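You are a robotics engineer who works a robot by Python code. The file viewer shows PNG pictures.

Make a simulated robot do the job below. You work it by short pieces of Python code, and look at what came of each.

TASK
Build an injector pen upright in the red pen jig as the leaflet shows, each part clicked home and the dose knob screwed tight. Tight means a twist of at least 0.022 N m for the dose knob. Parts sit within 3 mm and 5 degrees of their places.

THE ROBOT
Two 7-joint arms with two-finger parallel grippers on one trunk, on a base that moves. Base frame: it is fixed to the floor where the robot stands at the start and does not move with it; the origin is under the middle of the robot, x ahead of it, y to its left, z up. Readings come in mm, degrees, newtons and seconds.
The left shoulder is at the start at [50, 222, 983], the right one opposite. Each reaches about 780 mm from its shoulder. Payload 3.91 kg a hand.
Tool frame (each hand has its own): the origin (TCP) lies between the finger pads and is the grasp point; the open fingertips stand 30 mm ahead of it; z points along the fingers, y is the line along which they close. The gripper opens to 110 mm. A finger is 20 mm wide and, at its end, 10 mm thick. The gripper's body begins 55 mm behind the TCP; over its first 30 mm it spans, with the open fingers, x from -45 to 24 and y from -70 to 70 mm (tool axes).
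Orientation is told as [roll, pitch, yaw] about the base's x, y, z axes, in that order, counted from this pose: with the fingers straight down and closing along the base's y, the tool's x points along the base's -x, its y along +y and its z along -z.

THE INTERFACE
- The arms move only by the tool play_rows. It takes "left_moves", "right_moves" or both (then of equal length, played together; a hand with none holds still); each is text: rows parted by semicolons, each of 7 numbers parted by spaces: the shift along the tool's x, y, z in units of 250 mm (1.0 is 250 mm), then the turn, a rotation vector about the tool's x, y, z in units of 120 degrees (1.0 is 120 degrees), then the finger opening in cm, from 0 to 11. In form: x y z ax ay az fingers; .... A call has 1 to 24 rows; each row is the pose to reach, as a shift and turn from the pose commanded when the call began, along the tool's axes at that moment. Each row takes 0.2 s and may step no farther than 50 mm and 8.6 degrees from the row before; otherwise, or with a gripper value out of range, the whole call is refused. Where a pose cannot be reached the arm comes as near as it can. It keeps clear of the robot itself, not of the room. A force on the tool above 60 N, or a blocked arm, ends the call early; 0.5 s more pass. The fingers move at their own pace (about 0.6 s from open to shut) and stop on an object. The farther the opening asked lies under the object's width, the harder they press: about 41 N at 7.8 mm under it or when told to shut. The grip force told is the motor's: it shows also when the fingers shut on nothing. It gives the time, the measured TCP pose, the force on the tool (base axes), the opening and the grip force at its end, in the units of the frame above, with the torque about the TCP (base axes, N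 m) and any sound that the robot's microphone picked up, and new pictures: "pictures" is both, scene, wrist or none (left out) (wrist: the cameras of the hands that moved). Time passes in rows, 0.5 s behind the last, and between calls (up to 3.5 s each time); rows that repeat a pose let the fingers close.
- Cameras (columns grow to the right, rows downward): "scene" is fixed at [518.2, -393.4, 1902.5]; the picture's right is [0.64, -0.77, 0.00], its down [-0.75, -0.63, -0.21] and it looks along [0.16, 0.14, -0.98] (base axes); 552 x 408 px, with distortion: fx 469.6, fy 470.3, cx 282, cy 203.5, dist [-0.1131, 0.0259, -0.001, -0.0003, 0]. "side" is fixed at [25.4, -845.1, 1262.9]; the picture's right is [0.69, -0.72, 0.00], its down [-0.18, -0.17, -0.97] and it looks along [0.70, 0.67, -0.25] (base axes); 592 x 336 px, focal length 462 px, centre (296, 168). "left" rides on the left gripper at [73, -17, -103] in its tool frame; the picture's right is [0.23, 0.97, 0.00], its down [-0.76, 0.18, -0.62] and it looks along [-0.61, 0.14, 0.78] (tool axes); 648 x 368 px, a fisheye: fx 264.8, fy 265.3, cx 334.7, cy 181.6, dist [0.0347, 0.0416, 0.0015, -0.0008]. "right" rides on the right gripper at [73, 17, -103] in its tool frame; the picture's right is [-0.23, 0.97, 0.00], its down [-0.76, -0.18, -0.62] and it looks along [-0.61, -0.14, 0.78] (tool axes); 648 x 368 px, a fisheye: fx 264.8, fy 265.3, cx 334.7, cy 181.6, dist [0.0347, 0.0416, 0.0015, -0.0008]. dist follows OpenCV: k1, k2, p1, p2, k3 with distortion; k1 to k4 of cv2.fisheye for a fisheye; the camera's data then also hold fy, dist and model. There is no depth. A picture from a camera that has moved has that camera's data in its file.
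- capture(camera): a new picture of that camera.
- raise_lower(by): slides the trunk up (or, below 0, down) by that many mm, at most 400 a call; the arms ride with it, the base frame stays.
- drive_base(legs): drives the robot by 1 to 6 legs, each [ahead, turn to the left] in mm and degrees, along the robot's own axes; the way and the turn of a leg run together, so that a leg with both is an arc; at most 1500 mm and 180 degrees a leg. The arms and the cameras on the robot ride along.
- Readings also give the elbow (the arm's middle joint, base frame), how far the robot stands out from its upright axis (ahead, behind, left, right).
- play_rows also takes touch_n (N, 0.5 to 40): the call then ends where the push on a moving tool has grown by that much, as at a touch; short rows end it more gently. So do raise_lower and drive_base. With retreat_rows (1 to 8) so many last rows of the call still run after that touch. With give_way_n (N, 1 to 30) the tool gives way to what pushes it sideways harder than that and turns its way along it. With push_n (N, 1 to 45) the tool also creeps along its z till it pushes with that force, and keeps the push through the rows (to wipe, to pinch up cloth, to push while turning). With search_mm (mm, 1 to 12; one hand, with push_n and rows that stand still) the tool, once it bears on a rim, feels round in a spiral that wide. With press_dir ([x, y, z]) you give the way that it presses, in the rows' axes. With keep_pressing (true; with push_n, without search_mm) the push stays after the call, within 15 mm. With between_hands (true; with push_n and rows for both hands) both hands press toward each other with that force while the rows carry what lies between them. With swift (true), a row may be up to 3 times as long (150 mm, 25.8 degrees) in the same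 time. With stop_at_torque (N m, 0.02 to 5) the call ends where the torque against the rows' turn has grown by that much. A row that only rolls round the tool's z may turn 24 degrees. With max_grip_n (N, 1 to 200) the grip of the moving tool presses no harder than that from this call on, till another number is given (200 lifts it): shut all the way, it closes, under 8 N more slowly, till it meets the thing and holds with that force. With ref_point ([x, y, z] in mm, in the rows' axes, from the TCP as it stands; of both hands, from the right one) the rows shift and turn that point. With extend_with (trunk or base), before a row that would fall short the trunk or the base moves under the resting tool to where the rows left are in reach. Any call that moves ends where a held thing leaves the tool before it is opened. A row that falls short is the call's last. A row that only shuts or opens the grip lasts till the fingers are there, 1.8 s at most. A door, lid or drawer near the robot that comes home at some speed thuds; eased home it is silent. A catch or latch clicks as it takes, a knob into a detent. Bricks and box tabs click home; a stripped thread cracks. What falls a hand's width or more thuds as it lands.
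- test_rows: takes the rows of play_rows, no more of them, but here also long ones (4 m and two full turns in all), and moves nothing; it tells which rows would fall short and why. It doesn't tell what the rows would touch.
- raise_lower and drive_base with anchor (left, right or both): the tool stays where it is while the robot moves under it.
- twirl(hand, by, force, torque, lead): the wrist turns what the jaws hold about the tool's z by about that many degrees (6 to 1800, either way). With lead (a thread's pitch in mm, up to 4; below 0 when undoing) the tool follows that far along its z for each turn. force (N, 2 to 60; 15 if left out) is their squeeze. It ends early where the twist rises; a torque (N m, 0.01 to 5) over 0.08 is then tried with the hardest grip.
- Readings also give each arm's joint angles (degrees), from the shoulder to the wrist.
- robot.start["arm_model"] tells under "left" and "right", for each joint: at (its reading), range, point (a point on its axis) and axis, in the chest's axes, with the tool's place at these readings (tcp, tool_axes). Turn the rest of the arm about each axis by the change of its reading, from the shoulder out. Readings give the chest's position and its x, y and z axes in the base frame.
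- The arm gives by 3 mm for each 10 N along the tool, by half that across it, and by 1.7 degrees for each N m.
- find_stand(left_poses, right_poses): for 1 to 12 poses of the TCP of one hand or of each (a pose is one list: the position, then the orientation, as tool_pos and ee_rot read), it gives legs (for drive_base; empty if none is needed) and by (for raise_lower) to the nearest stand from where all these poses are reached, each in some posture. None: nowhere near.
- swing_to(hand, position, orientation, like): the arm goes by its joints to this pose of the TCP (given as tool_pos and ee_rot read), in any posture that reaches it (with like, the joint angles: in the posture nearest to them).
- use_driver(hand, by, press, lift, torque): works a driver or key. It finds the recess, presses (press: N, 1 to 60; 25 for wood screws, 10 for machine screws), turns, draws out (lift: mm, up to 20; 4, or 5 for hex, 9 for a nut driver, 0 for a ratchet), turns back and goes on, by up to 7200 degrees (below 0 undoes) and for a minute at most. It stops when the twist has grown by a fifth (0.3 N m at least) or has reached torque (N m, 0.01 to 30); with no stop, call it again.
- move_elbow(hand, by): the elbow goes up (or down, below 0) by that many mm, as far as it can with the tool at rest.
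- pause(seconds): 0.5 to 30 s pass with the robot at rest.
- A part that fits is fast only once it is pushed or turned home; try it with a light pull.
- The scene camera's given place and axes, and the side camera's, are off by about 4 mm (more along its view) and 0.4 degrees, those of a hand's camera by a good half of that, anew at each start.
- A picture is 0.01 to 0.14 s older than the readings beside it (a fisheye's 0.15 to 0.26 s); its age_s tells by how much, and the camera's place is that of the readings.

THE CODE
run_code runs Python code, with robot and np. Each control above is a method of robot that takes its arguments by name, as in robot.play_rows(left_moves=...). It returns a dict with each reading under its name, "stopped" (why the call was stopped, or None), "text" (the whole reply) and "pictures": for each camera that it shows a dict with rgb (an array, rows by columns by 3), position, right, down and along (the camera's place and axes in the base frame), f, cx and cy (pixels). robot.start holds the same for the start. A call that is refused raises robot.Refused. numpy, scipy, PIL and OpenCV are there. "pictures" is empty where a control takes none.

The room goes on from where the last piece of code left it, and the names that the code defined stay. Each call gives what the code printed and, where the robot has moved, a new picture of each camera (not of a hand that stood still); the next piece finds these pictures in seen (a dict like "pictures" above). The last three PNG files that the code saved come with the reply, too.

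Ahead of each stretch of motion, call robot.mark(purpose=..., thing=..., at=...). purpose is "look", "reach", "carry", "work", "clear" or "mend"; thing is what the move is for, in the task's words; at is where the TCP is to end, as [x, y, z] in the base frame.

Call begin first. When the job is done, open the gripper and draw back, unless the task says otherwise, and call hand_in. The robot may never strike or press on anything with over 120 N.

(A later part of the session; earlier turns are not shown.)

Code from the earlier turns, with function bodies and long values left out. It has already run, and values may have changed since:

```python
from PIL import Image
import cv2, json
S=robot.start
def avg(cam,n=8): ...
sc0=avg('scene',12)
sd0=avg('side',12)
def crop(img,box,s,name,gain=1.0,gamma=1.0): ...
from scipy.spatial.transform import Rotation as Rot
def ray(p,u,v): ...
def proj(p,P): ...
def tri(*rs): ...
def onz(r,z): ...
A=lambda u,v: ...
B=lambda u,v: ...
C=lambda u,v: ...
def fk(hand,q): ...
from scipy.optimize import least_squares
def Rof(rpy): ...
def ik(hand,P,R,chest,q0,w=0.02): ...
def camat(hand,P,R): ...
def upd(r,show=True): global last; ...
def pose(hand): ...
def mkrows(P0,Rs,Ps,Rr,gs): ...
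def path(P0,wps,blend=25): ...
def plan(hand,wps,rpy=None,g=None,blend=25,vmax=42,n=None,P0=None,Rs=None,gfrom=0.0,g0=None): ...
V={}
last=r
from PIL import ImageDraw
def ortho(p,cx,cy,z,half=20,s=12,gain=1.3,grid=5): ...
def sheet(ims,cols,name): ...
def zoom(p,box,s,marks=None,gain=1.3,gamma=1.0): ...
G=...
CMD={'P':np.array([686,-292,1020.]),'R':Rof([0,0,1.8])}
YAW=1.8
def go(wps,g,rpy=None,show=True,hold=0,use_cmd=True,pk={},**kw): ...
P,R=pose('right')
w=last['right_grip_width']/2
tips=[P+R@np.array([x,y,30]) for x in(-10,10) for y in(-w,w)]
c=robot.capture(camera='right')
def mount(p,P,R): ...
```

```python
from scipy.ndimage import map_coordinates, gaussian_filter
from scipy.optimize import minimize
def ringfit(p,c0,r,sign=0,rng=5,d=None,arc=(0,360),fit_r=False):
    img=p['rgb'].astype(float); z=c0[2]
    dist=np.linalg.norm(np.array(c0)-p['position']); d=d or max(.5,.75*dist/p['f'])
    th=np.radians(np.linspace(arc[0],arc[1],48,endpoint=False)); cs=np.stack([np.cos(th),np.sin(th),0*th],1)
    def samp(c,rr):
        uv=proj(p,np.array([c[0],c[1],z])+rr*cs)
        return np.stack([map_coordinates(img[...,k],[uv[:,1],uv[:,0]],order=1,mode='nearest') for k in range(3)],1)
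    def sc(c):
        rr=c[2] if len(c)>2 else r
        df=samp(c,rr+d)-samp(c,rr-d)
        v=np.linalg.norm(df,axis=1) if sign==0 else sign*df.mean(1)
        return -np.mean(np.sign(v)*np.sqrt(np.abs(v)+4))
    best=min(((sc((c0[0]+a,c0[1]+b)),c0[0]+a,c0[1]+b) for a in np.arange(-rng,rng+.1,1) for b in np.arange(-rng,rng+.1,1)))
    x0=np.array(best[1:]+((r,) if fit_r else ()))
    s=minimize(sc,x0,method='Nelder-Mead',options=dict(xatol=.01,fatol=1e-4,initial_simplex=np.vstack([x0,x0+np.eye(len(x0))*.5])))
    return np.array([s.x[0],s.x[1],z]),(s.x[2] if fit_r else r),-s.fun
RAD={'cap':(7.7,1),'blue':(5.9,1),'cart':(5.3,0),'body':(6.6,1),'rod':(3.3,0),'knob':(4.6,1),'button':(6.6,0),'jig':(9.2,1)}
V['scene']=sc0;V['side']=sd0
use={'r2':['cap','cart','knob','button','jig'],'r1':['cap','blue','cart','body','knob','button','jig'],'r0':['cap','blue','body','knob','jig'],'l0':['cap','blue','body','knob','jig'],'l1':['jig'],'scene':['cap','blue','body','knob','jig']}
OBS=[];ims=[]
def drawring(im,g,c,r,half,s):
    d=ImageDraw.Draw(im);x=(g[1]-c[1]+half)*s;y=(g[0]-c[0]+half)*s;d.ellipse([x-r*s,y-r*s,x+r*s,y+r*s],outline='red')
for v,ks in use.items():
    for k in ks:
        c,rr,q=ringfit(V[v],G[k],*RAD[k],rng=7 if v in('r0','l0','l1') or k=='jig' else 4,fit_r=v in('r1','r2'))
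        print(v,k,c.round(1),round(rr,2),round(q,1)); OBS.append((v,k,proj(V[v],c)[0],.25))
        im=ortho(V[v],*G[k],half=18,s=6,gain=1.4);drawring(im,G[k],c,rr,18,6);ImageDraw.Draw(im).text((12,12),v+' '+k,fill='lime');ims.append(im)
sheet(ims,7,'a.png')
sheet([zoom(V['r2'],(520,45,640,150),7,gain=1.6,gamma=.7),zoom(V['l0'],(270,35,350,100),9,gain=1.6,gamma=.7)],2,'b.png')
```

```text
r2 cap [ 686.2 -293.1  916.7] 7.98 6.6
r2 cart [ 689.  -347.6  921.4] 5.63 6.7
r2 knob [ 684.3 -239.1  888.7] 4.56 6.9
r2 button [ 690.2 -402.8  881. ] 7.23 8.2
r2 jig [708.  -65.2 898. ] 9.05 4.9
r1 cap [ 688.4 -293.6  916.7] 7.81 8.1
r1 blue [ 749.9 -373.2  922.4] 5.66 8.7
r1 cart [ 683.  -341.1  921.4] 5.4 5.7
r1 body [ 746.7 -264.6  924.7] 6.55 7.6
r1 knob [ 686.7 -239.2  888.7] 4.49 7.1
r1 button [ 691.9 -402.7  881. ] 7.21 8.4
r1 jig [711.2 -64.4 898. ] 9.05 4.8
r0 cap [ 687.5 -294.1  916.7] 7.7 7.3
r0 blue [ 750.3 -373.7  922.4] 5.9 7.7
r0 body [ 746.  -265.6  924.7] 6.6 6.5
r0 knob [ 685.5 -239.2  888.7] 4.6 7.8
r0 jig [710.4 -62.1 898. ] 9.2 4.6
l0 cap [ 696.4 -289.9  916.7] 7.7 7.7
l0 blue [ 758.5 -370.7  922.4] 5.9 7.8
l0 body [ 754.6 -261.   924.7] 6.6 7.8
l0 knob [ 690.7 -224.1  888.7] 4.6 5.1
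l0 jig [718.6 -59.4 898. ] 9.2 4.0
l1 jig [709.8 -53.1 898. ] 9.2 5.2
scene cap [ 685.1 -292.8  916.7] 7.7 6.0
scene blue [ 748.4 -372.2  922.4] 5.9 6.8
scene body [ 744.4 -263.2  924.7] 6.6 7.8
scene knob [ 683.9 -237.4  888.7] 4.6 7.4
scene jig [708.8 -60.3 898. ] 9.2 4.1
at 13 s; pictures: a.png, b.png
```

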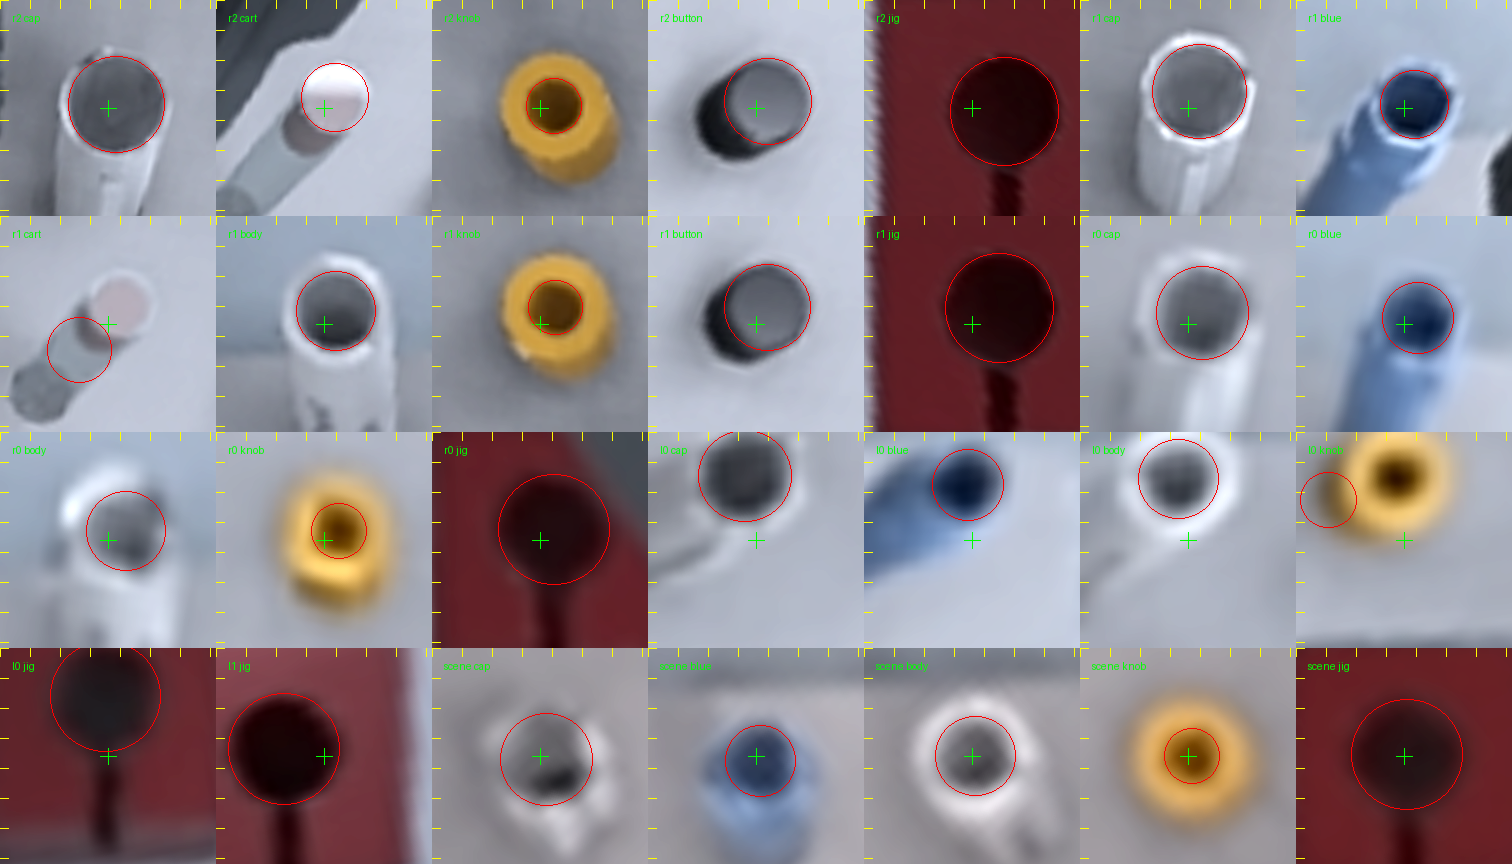

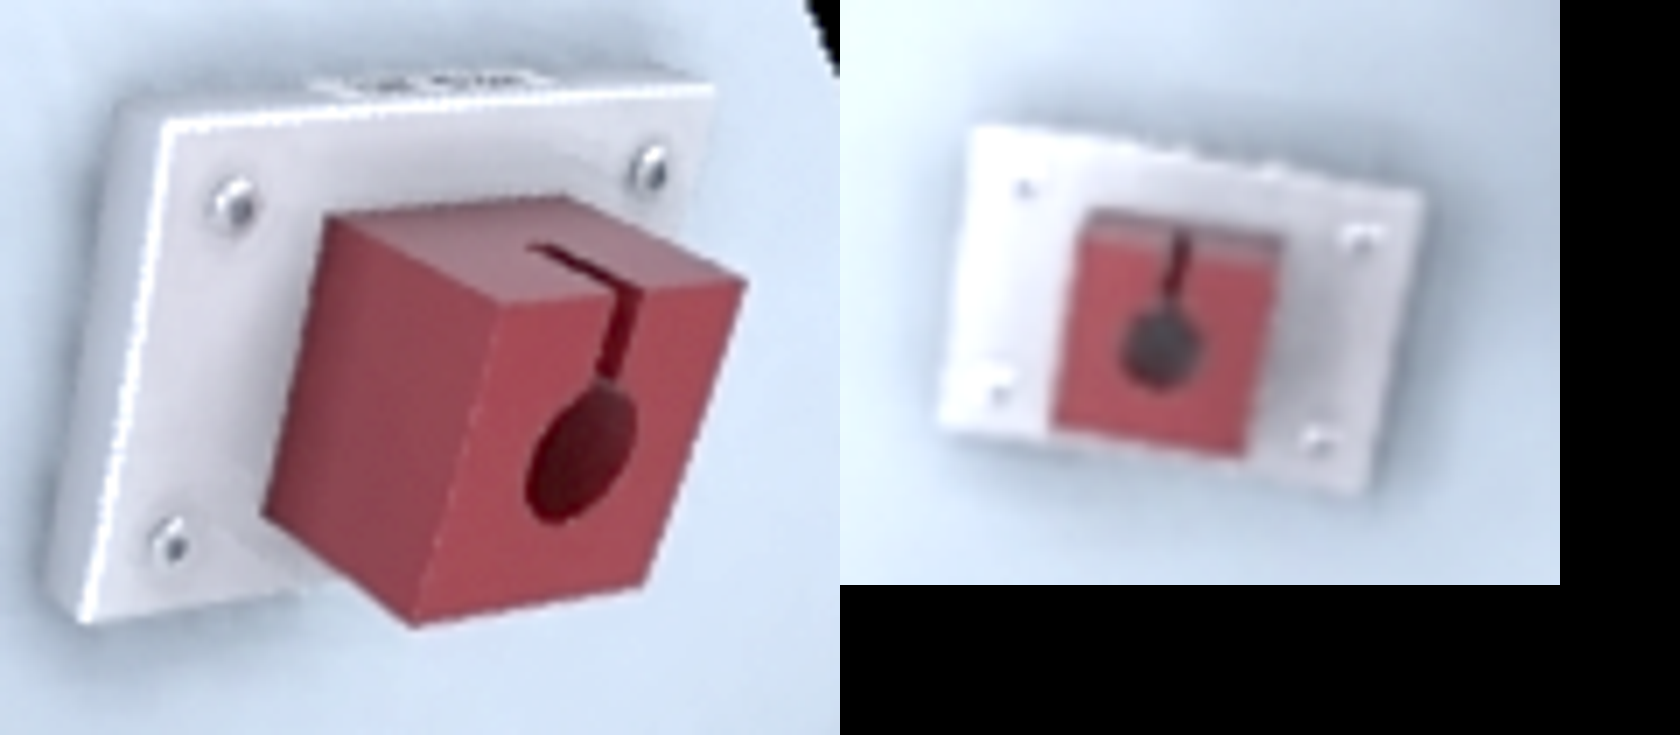

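```python
OBS=[o for o in OBS if (o[0],o[1]) not in(('r1','cart'),('l0','knob'))]
def zp(box,s,u,v): return np.array([box[0]+u/s-.5,box[1]+v/s-.5])
OBS.append(('r1','cart',proj(V['r1'],(690.2,-348.0,921.4))[0],.4))
OBS.append(('r1','rod',proj(V['r1'],(748.4,-318.9,921.8))[0],.5));OBS.append(('r2','rod',proj(V['r2'],(746.8,-318.5,921.8))[0],.6))
for k,uv in dict(NR=(497,303),NL=(747,281),FL=(643,584),FR=(413,629),bNR=(327,215),bNL=(567,196),bFR=(261,513),pNR=(165,122),pNL=(715,85),pFR=(84,622)).items(): OBS.append(('r2',k,zp((520,45),7,*uv),.4))
for k,uv in dict(NR=(368,262),NL=(595,243),FL=(541,508),FR=(327,537),bNR=(247,207),bNL=(465,188),bFR=(218,463),pNR=(92,127),pNL=(596,91),pFR=(63,552)).items(): OBS.append(('r1',k,zp((490,30),7,*uv),.4))
for k,uv in dict(NR=(125,184),NL=(288,236),FL=(253,476),FR=(102,408),bNL=(412,231),bFL=(376,455),pNR=(177,91),pNL=(556,185),pFL=(478,573)).items(): OBS.append(('l1',k,zp((250,15),7,*uv),.4))
for k,uv in dict(NR=(238,235),NL=(438,260),FL=(407,458),FR=(214,427)).items(): OBS.append(('l0',k,zp((270,35),9,*uv),.5))
for k,uv in dict(NL=(146,206),NR=(250,293),FR=(333,196),FL=(231,109),pNR=(293,400),pNL=(68,224),pFR=(430,238),rod=(935,590),cart=(885,798),button=(1016,926)).items(): OBS.append(('scene',k,zp((190,115),7,*uv),.6))
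for k,uv in dict(jig=(518,222),NL=(308,232),NR=(518,290),FR=(722,220),FL=(520,160),pNR=(580,585),pNL=(130,420),pFR=(925,450)).items(): OBS.append(('side',k,zp((225,195),16,*uv),.5))
for k,uv in dict(knob=(226,275),cap=(414,222),body=(482,90),rod=(675,157),blue=(882,214),cart=(616,266),button=(828,518)).items(): OBS.append(('side',k,zp((280,205),9,*uv),.4))
FING=[((10,-1,109.8),(236.9,144.8)),((-10,-1,109.8),(249.3,169.5)),((10,1,109.8),(426.9,104.8)),((-10,1,109.8),(427.8,134.2)),
      ((10,-1,39.9),zp((270,90),10,217,415)),((-10,-1,39.9),zp((270,90),10,319,686)),((10,1,39.9),zp((270,90),10,948,259))]
# nominal mount
Rm=np.array([[-.2261,.9741,0],[-.7617,-.1768,-.6234],[-.6073,-.1409,.7819]]).T
u_,_,vt=np.linalg.svd(Rm);Rm=u_@vt; tm=np.array([73,17,-103.])
def Rcam(p):
    u,_,vt=np.linalg.svd(np.stack([p['right'],p['down'],p['along']],1));return u@vt
def withpose(p,pos,R):
    q=dict(p);q['position']=pos;q['right'],q['down'],q['along']=R.T;return q
def rv(w): return Rot.from_rotvec(np.radians(w)).as_matrix()
TCPR={'r0':([(533.9,-279.8,1269.0)],(0,0,.2)),'r1':([(686.3,-292.5,1019.9),(686,-292,1020)],(.05,.1,1.85)),'r2':([(688.8,-293,957.2),(688,-293,956)],(0,.1,1.85))}
PN=['cap','blue','cart','body','rod','knob','button']
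def solve():
    rviews=list(TCPR); others=['scene','side','l0','l1']
    def unpack(x):
        d={};i=0
        d['pts']={k:x[3*j:3*j+3] for j,k in enumerate(PN)};i=21
        d['jig']=x[i:i+8];i+=8; d['m']=x[i:i+6];i+=6; d['f']=x[i:i+3];i+=3
        d['v']={v:x[i+6*j:i+6*j+6] for j,v in enumerate(rviews+others)};return d
    def model(d):
        jx,jy,jz,ya,h,zb,pa,pb=d['jig'];Rz=rv([0,0,ya]);pts=dict(d['pts']);pts['jig']=np.array([jx,jy,jz])
        for n,(a,b) in dict(NR=(-1,-1),NL=(-1,1),FL=(1,1),FR=(1,-1)).items():
            pts[n]=np.array([jx,jy,jz])+Rz@[a*h,b*h,0];pts['b'+n]=np.array([jx,jy,zb])+Rz@[a*h,b*h,0];pts['p'+n]=np.array([jx,jy,zb])+Rz@[a*pa,b*pb,0]
        t1=tm+d['m'][:3];R1=rv(d['m'][3:])@Rm;cams={};tc={}
        for v in rviews:
            Rc=Rcam(V[v])@Rm.T;Pc=V[v]['position']-Rc@tm
            P=np.mean([Pc]+[np.array(a) for a in TCPR[v][0]],0)+d['v'][v][:3];R=rv(d['v'][v][3:])@Rot.from_matrix([Rc,Rof(TCPR[v][1])]).mean().as_matrix()
            cams[v]=withpose(V[v],P+R@t1,R@R1);tc[v]=(P,R)
        for v in others: cams[v]=withpose(V[v],V[v]['position']+d['v'][v][:3],rv(d['v'][v][3:])@Rcam(V[v]))
        return pts,cams,t1,R1,tc
    def f(x):
        d=unpack(x);pts,cams,t1,R1,tc=model(d);r=[]
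        for v,k,uv,s in OBS: r+=list((proj(cams[v],pts[k])[0]-uv)/s)
        ct=withpose(V['r1'],t1,R1)
        for (a,b,w),uv in FING: r+=list((proj(ct,(a*(1+d['f'][0]/10),b*(w/2+d['f'][1]),30+d['f'][2]))[0]-uv)/.4)
        r+=list(d['m']/[2,2,2,.25,.25,.25])+list(d['f']/[1,1.5,.7])
        for v in rviews: r+=list(d['v'][v]/[.5,.5,.5,.1,.1,.1])
        for v in others: r+=list(d['v'][v]/([4,4,5,.4,.4,.4] if v[0]=='s' else [3,3,3,.4,.4,.4]))
        return np.array(r)
    x0=np.r_[np.concatenate([G[k] for k in PN]),709,-62,898,1.8,22,864,36,49,np.zeros(9+6*(len(rviews)+4))]
    s=least_squares(f,x0,loss='soft_l1',f_scale=2);d=unpack(s.x);sd=unpack(np.sqrt(np.diag(np.linalg.inv(s.jac.T@s.jac))))
    print('rms',np.sqrt(np.mean(s.fun**2)).round(2))
    for k in PN: print(k,d['pts'][k].round(1),sd['pts'][k].round(1))
    print('jig',d['jig'].round(1),sd['jig'].round(1));print('mount',d['m'].round(2),sd['m'].round(2),'fing',d['f'].round(2))
    for v in d['v']: print(v,d['v'][v].round(2))
    return model(d)
PT,CAMS,T1,R1,TC=solve()
print({v:TC[v][0].round(1) for v in TC})
```

```text
rms 0.72
cap [ 690.  -292.1  912.7] [0.7 0.4 1.4]
blue [ 752.4 -372.5  919.2] [0.9 0.6 1.4]
cart [ 691.9 -346.8  918.8] [0.7 0.6 1.4]
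body [ 748.9 -262.9  921. ] [0.9 0.5 1.4]
rod [ 750.8 -317.7  918.6] [1.  0.6 1.4]
knob [ 688.  -237.2  884.7] [0.7 0.5 1.5]
button [ 693.2 -402.1  878.2] [0.7 0.8 1.4]
jig [713.  -59.1 892.7   1.9  21.6 860.7  35.4  49.6] [0.8 0.8 1.4 0.2 0.1 1.5 0.2 0.3]
mount [-1.71  1.43  1.19 -0.05 -0.07 -0.03] [0.46 0.35 0.86 0.11 0.12 0.1 ] fing [-0.55  0.77  0.07]
r0 [ 0.07  0.06 -0.1  -0.01 -0.01 -0.01]
r1 [-0.27  0.25  0.31 -0.03  0.03  0.07]
r2 [ 0.19 -0.32 -0.31  0.02 -0.02 -0.03]
scene [ 0.86 -0.21  1.21 -0.03 -0.14  0.05]
side [ 1.94 -0.33 -0.16 -0.2   0.03 -0.05]
l0 [-3.12  0.11  1.75  0.07  0.41 -0.17]
l1 [ 1.68  0.29  1.85  0.22 -0.09 -0.24]
{'r0': array([ 534.9, -279.5, 1269.1]), 'r1': array([ 686.4, -291.9, 1020.5]), 'r2': array([ 688.3, -293.3,  956.4])}
at 13 s; pictures: none, as the robot has not moved
```

```python
def cyl(c,r,zs,n=36): 
    th=np.linspace(0,2*np.pi,n,endpoint=False)
    return np.concatenate([np.stack([c[0]+r*np.cos(th),c[1]+r*np.sin(th),np.full(n,z)],1) for z in zs])
c=PT['cap'];Rz=rv([0,0,1.8])
mk=list(cyl(c,8.8,[c[2],870]))+[np.array([c[0],c[1],z])+Rz@[-11,y,0] for y in(-1.6,1.6) for z in np.arange(870,911,4)]
sheet([zoom(CAMS['r2'],(310,85,360,150),14,mk,1.4),zoom(CAMS['r1'],(312,60,357,115),16,mk,1.3)],2,'a.png')
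mk=list(cyl(c,8.8,[c[2],870],12))+list(cyl(PT['jig'],9,[PT['jig'][2]],12))
zoom(CAMS['side'],(235,165,400,280),8,mk).save('b.png')
```

```text
at 13 s; pictures: a.png, b.png
```

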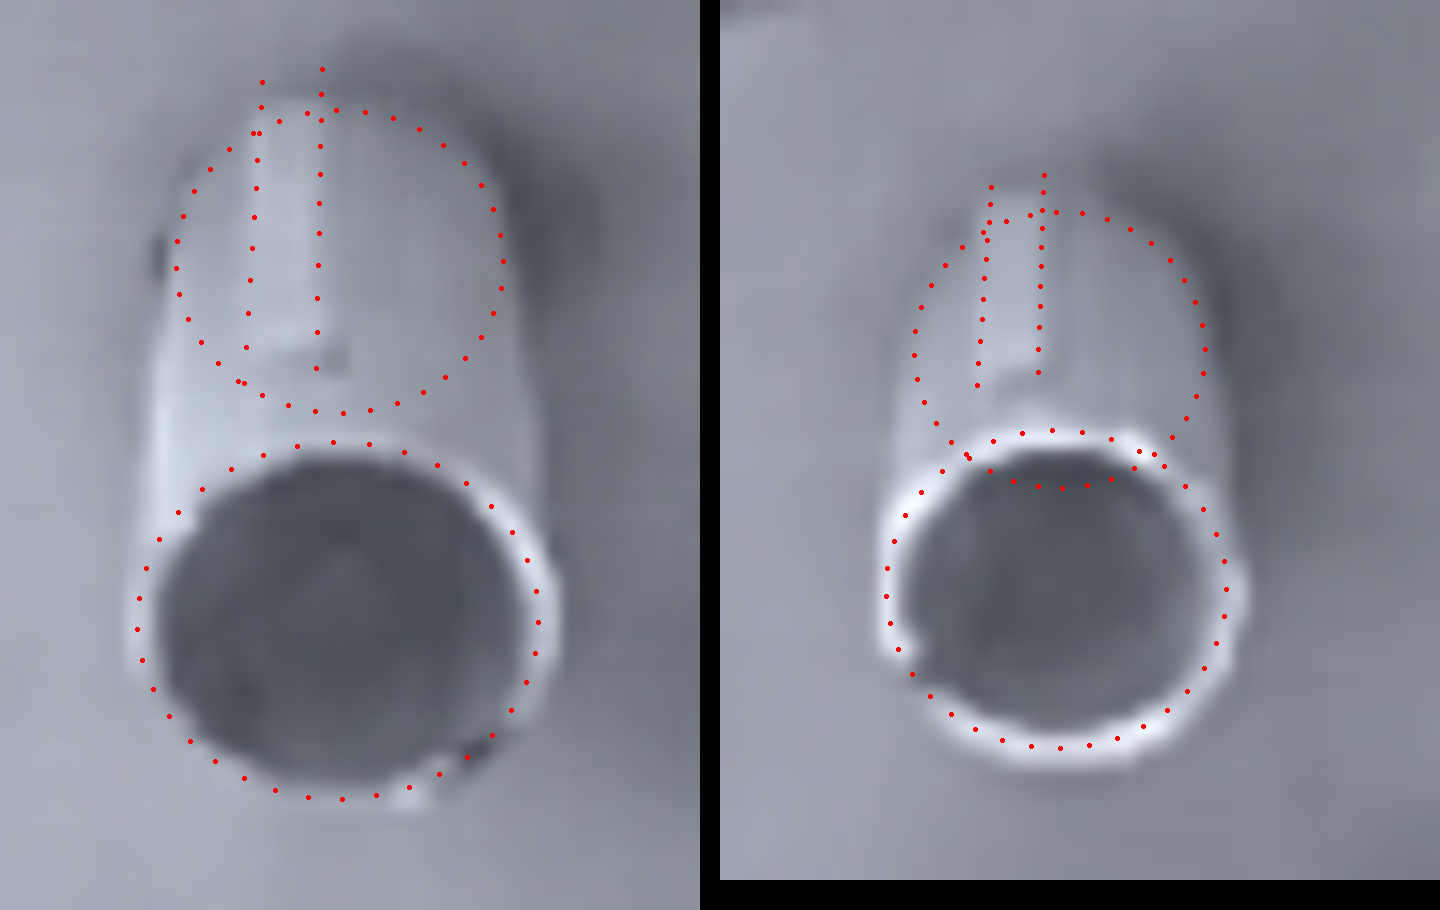

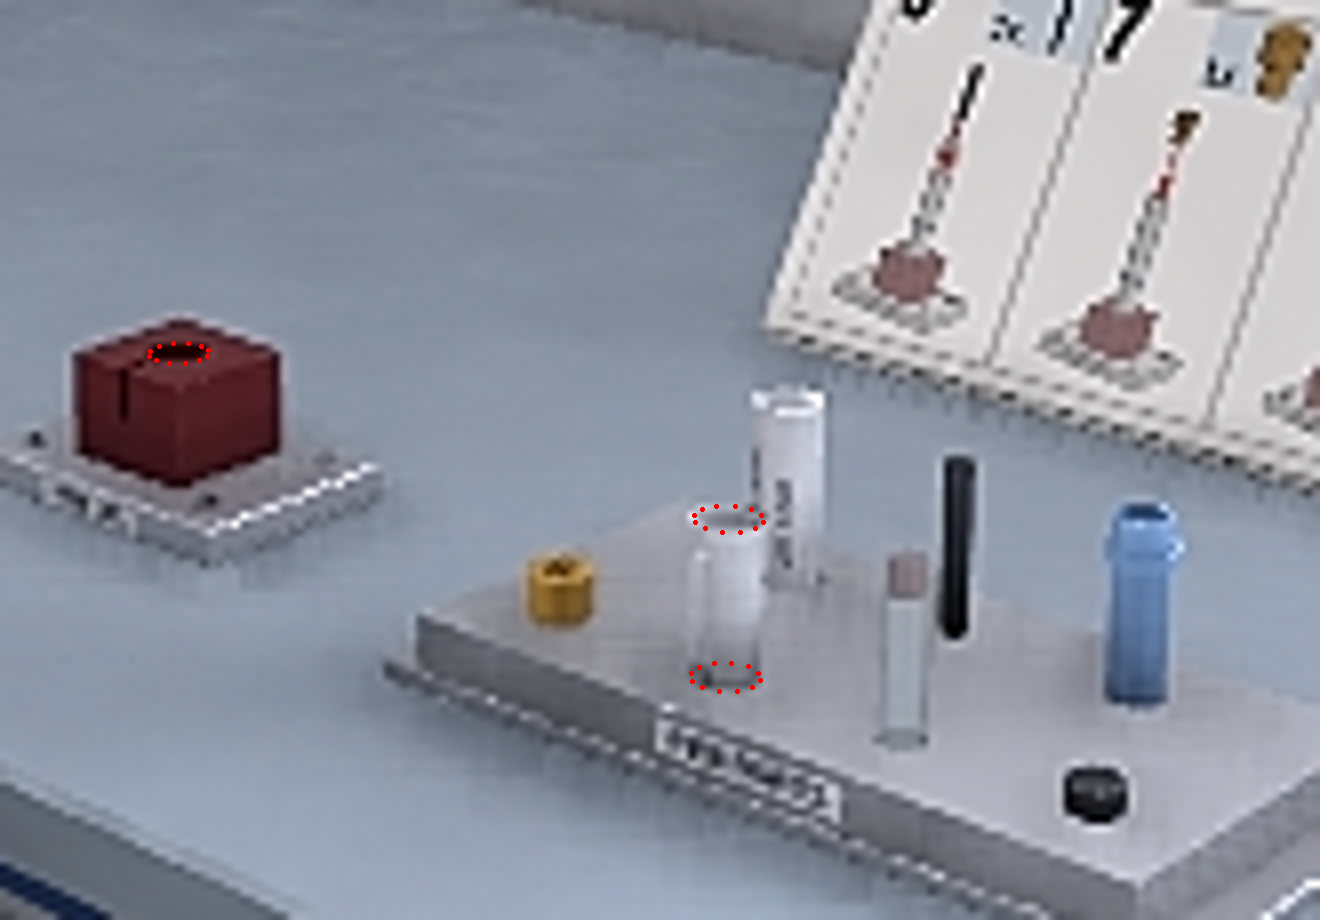

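```python
def grip(g,n=1,**kw):
    return upd(robot.play_rows(right_moves='; '.join(['0 0 0 0 0 0 %.2f'%(g/10)]*n),**kw))
def brief(r):
    print({k:r.get(k) for k in('clock','right_tool_pos','right_ee_rot','right_force','right_grip_width','right_finger_force','stopped')})
r=go([(689.7,-292,926.5)],32,pk=dict(n=4))
r=grip(0,max_grip_n=30)
V['r3']=avg('right',4)
zoom(V['r3'],(290,90,400,190),9,None,1.4,.8).save('a.png')
```

```text
clock: 13.7
right_tool_pos: [690.5, -292.3, 926.6]
right_ee_rot: [0.0, 0.3, 1.9]
right_force: [-0.5, 0.0, 0.0]
right_moment: [0.0, 0.0, -0.03]
right_grip_width: 31.8
right_finger_force: 0.1
right_joint angles: [98.0, 59.3, -101.0, 101.2, -86.6, 85.2, -140.5]
right joints allow a turn about the tool's z of: [310.0, -30.0]
clock: 14.9
right_tool_pos: [690.6, -292.3, 926.6]
right_ee_rot: [0.0, 0.2, 1.9]
right_force: [0.1, 0.7, 0.1]
right_mean force: [0.04, -0.01, 0.09]
right_moment: [-0.06, -0.05, -0.01]
right_grip_width: 17.2
right_finger_force: 24.4
right_joint angles: [98.0, 59.3, -101.0, 101.2, -86.6, 85.2, -140.5]
right joints allow a turn about the tool's z of: [310.0, -30.0]
at 15 s; pictures: scene, right, side, a.png
```

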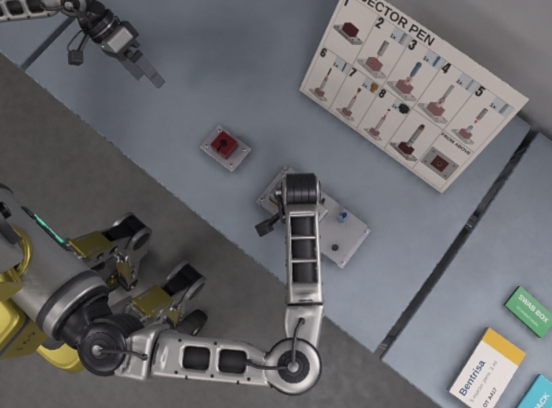

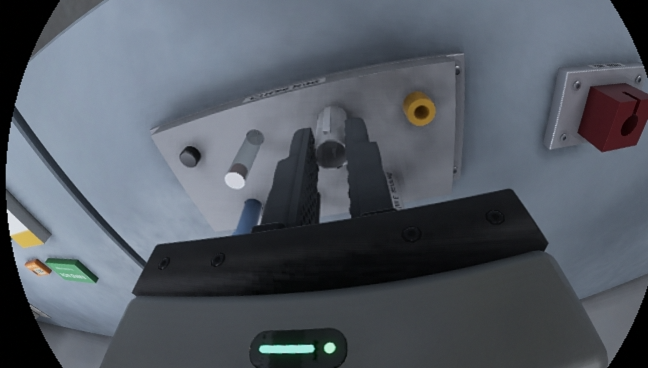

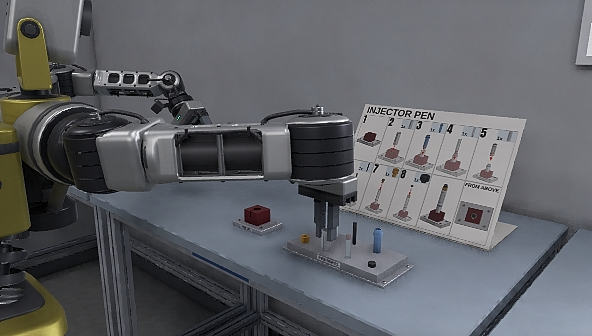

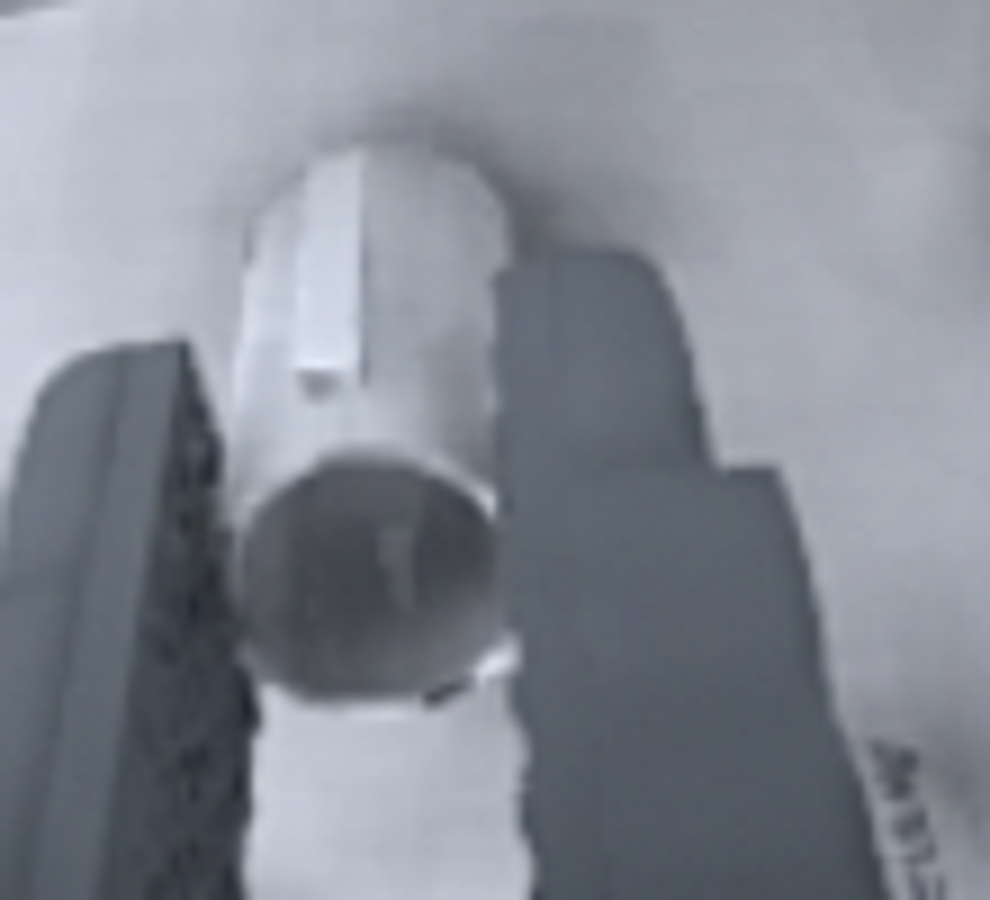

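```python
robot.mark(purpose='carry',thing='white pen cap into the red pen jig',at=[712.7,-59,931])
r=go([(689.7,-292,992),(712.7,-59,992),(712.7,-59,976)],0,pk=dict(blend=[32,30],vmax=36))
def look(tag,n=5):
    for c,k in(('right','r'),('left','l'),('side','s')): V[k+tag]=avg(c,n)
def rcam(p,extra=True):
    Rc=Rcam(p)@Rm.T;Pc=p['position']-Rc@tm
    P=np.mean([Pc,pose('right')[0]],0);R=Rot.from_matrix([Rc,pose('right')[1]]).mean().as_matrix()
    return withpose(p,P+R@T1,R@R1),P,R
def fixed(name,p):
    q=dict(CAMS[name]);q['rgb']=p['rgb'];return q
look('4')
cr,P,R=rcam(V['r4']);print(P,V['l4']['position'],V['l1']['position'])
J=PT['jig']
mk=list(cyl(J,9,[J[2]],16))+[PT[k] for k in('NR','NL','FL','FR')]
sheet([zoom(cr,(280,60,390,170),7,mk,1.5,.8),zoom(fixed('l1',V['l4']),(200,10,340,120),7,mk,1.5,.8)],2,'a.png')
zoom(fixed('side',V['s4']),(225,160,295,245),10,mk).save('b.png')
```

```text
clock: 17.8
right_tool_pos: [713.8, -58.8, 975.1]
right_ee_rot: [0.1, 0.0, 1.9]
right_force: [0.4, 0.0, -0.4]
right_moment: [0.0, -0.03, 0.02]
right_grip_width: 17.2
right_finger_force: 24.3
right_joint angles: [100.8, 21.4, -96.5, 86.9, -79.7, 88.0, -117.1]
right joints allow a turn about the tool's z of: [310.0, -50.0]
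[714.53140877 -58.5445754  975.5306539 ] [ 624.1  192.8 1109.7] [ 624.5  192.4 1110. ]
at 18 s; pictures: scene, right, side, a.png, b.png
```

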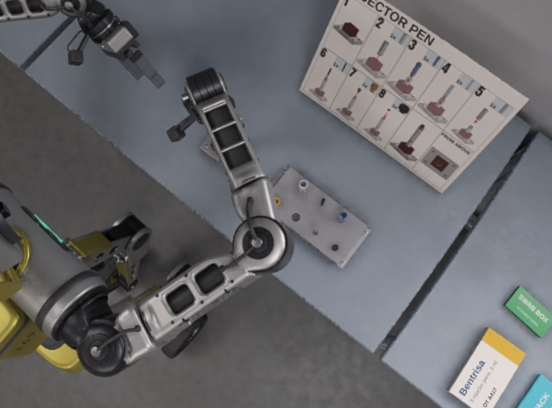

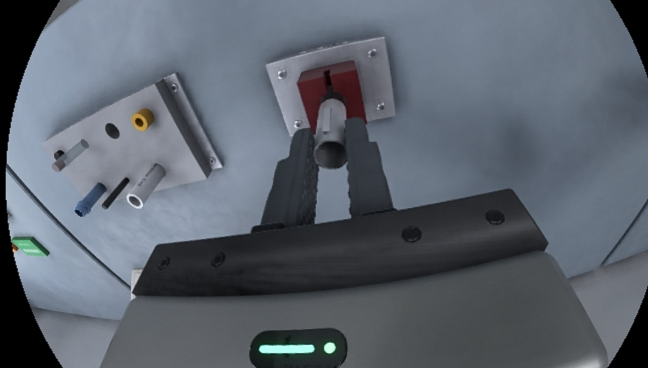

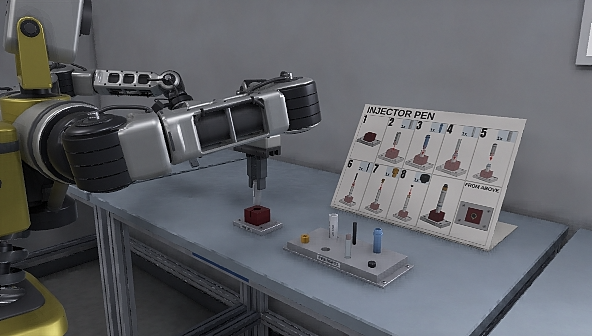

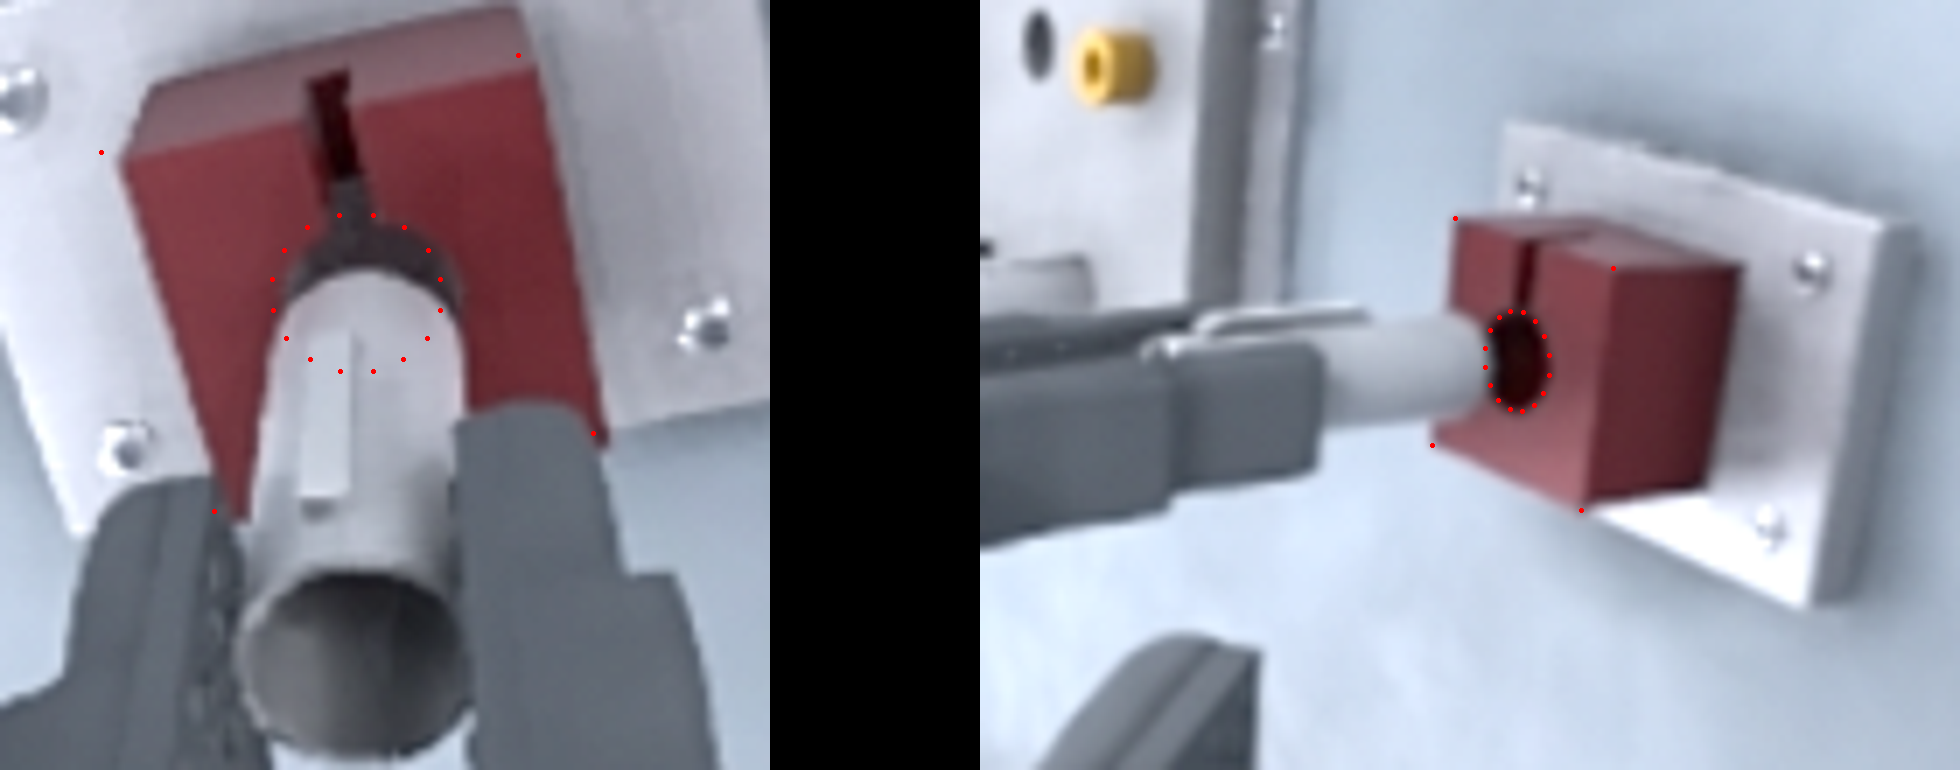

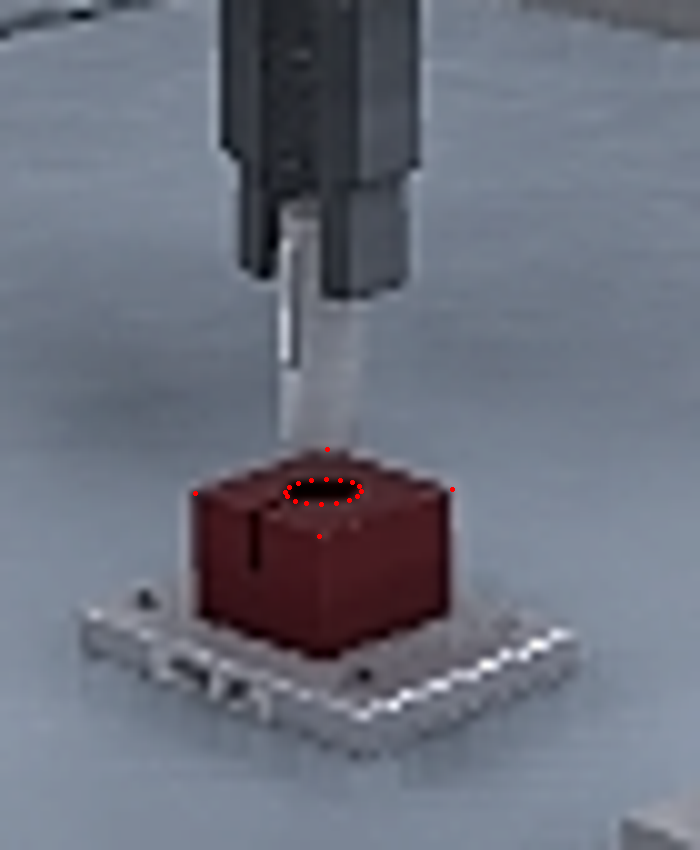

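```python
for k,uv in dict(NR=(120,161),NL=(535,68),FL=(607,444),bNR=(152,88),bNL=(516,6)).items(): OBS.append(('r4',k,zp((280,60),7,*uv),.35))
for k in('knob','body'):
    c,rr,q=ringfit(cr,PT[k],*RAD[k],rng=3);print(k,c.round(1),PT[k].round(1));OBS.append(('r4',k,proj(cr,c)[0],.3))
for k in('knob','jig','cap','button'):
    c,rr,q=ringfit(withpose(V['r3'],np.array([690.3,-292.2,926.6])+Rof((0,.2,1.9))@T1,Rof((0,.2,1.9))@R1),PT[k],*RAD[k],rng=3);print(k,c.round(1),PT[k].round(1))
    if k in('knob','jig'): OBS.append(('r3',k,proj(withpose(V['r3'],np.array([690.3,-292.2,926.6])+Rof((0,.2,1.9))@T1,Rof((0,.2,1.9))@R1),c)[0],.3))
TCPR['r3']=([(690.55,-292.3,926.6),(689.7,-292,926.5)],(0,.2,1.9))
TCPR['r4']=([(713.8,-58.8,975.1),(712.7,-59,976)],(.1,0,1.9))
PT,CAMS,T1,R1,TC=solve();print({v:TC[v][0].round(1) for v in TC})
J=PT['jig'];P,R=TC['r4']
c,rr,q=ringfit(CAMS['r4'],P+R@[0,0,13.9],7.9,1,rng=2,arc=(110,250));print('cap top in hand',c.round(1),(R.T@(c-P)).round(1))
mk=list(cyl(J,9,[J[2]],16))+[PT[k] for k in('NR','NL','FL','FR')]+list(cyl(c,8.9,[c[2],c[2]-56],24))
sheet([zoom(CAMS['r4'],(295,60,370,175),8,mk,1.5,.8),zoom(fixed('l1',V['l4']),(215,35,300,85),12,mk,1.5,.8)],2,'a.png')
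```

```text
knob [ 689.8 -234.5  884.7] [ 688.  -237.2  884.7]
body [ 750.5 -260.5  921. ] [ 748.9 -262.9  921. ]
knob [ 688.7 -237.   884.7] [ 688.  -237.2  884.7]
jig [713.9 -58.4 892.7] [713.  -59.1 892.7]
cap [ 690.7 -292.3  912.7] [ 690.  -292.1  912.7]
button [ 694.6 -402.7  878.2] [ 693.2 -402.1  878.2]
rms 0.72
cap [ 690.5 -291.9  912. ] [0.6 0.4 1.2]
blue [ 753.  -372.6  918.6] [0.8 0.5 1.3]
cart [ 692.3 -346.8  918.2] [0.7 0.5 1.3]
body [ 749.8 -262.6  920.3] [0.6 0.4 1.1]
rod [ 751.4 -317.6  917.9] [1.  0.5 1.3]
knob [ 688.8 -236.7  883.5] [0.5 0.4 1.1]
button [ 693.5 -402.2  877.5] [0.7 0.7 1.3]
jig [713.8 -58.3 892.2   1.8  21.6 860.2  35.5  49.7] [0.6 0.5 1.1 0.2 0.1 1.2 0.2 0.2]
mount [-1.81  1.51  1.24 -0.05 -0.04  0.02] [0.45 0.31 0.86 0.1  0.11 0.09] fing [-0.56  0.76  0.11]
r0 [ 0.15  0.2   0.03  0.03 -0.05 -0.  ]
r1 [-0.01  0.48  0.39 -0.    0.01  0.05]
r2 [ 0.42 -0.08 -0.37  0.04 -0.04 -0.06]
r3 [-0.14 -0.24 -0.37 -0.06  0.01  0.01]
r4 [-0.45 -0.38  0.18 -0.02  0.07 -0.02]
scene [ 0.77 -0.55  2.81  0.   -0.15  0.  ]
side [ 1.39 -1.16 -0.41 -0.16  0.06 -0.07]
l0 [-3.02  0.7   2.27  0.11  0.37 -0.21]
l1 [ 2.24  1.32  1.77  0.26 -0.13 -0.25]
{'r0': array([ 534.9, -279.4, 1269.2]), 'r1': array([ 686.6, -291.7, 1020.5]), 'r2': array([ 688.6, -293. ,  956.4]), 'r3': array([ 690. , -292.2,  926.3]), 'r4': array([713.5, -59.1, 975.9])}
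cap top in hand [713.9 -59.2 962. ] [-0.4 -0.2 13.9]
at 18 s; pictures: none, as the robot has not moved
```

View /workdir/runs/start0/a.png

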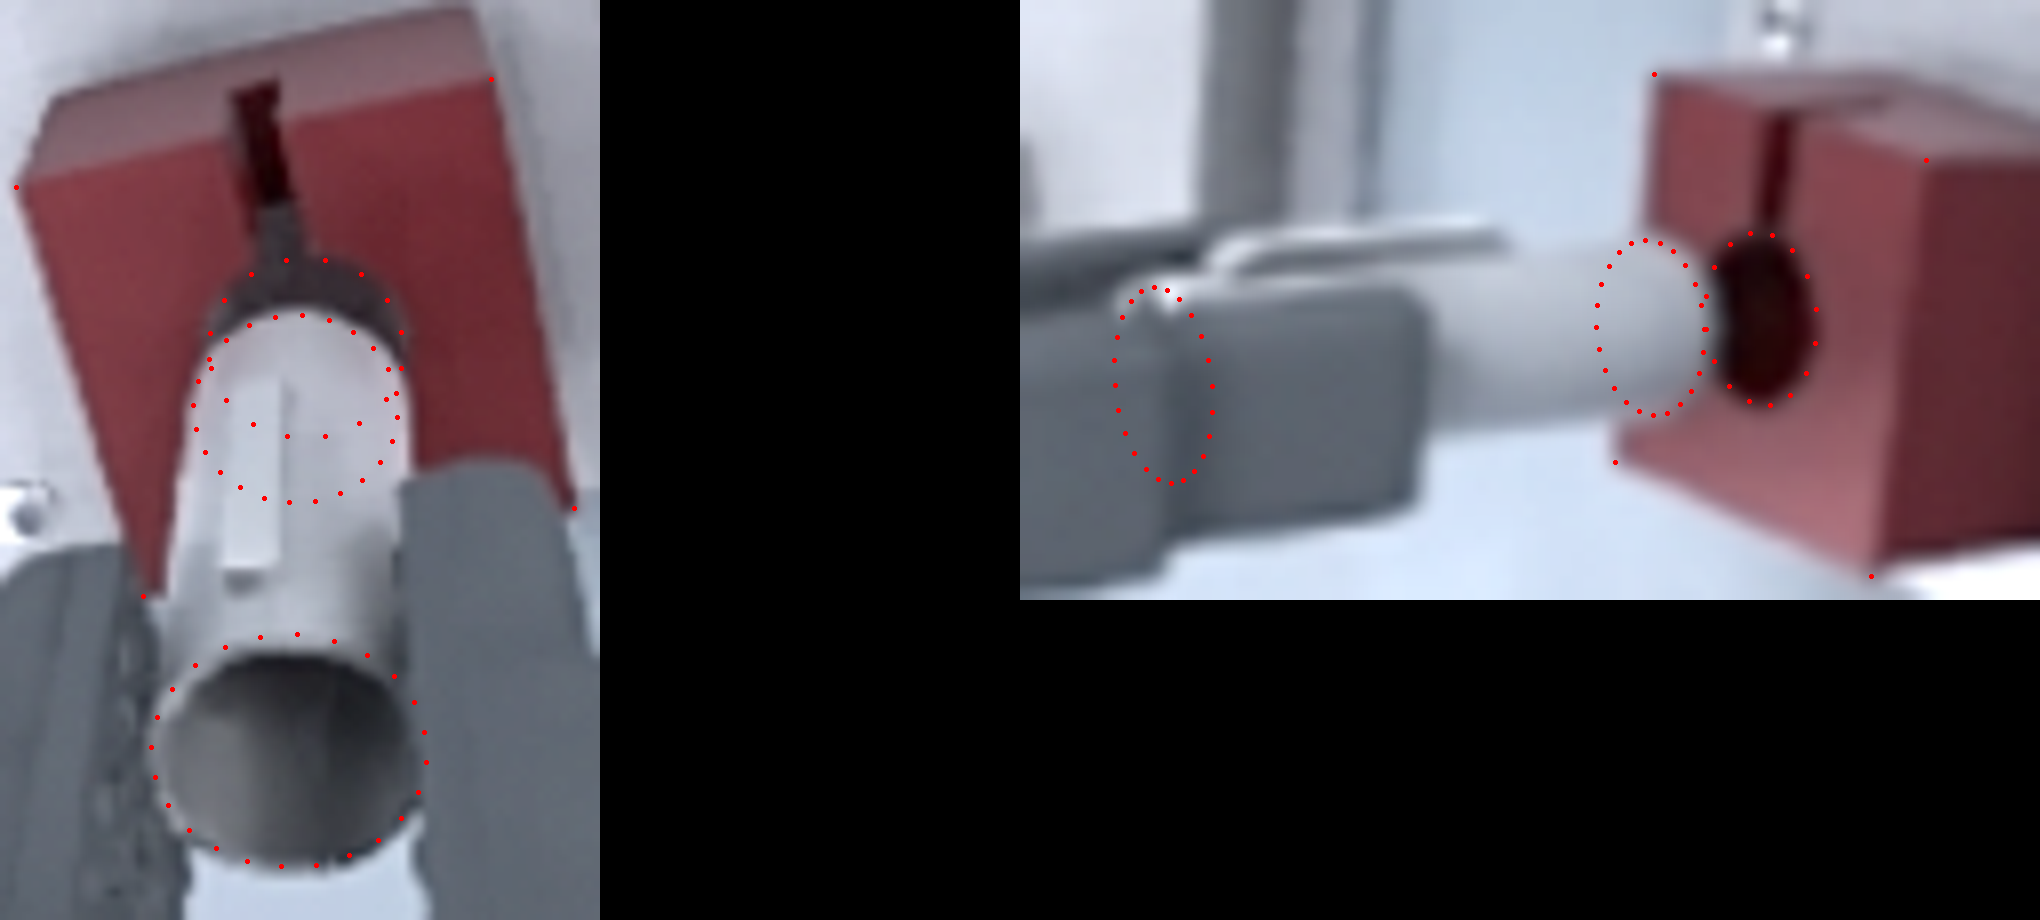

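```python
r=go([(712.7,-58.1,968),(712.7,-58.1,927)],0,pk=dict(n=10,blend=4),touch_n=6)
print(r['stopped'])
look('5',3)
sheet([zoom(rcam(V['r5'])[0],(280,70,390,180),6,None,1.5,.8),zoom(V['l5'],(220,20,330,110),7,None,1.5,.8)],2,'a.png')
```

```text
clock: 20.7
right_tool_pos: [711.8, -58.3, 932.1]
right_ee_rot: [0.1, 0.2, 2.0]
right_force: [0.1, -1.4, 0.4]
right_moment: [-0.02, -0.02, 0.01]
right_grip_width: 17.2
right_finger_force: 24.2
right_joint angles: [97.8, 21.1, -100.1, 87.7, -82.3, 83.1, -116.5]
right joints allow a turn about the tool's z of: [290.0, -50.0]
stopped in row 10 (right hand): the force on the tool changed by as much as was asked; the commanded pose now lies on the row's line, as far along as the tool got
stopped in row 10 (right hand): the force on the tool changed by as much as was asked; the commanded pose now lies on the row's line, as far along as the tool got
at 21 s; pictures: scene, right, side, a.png
```

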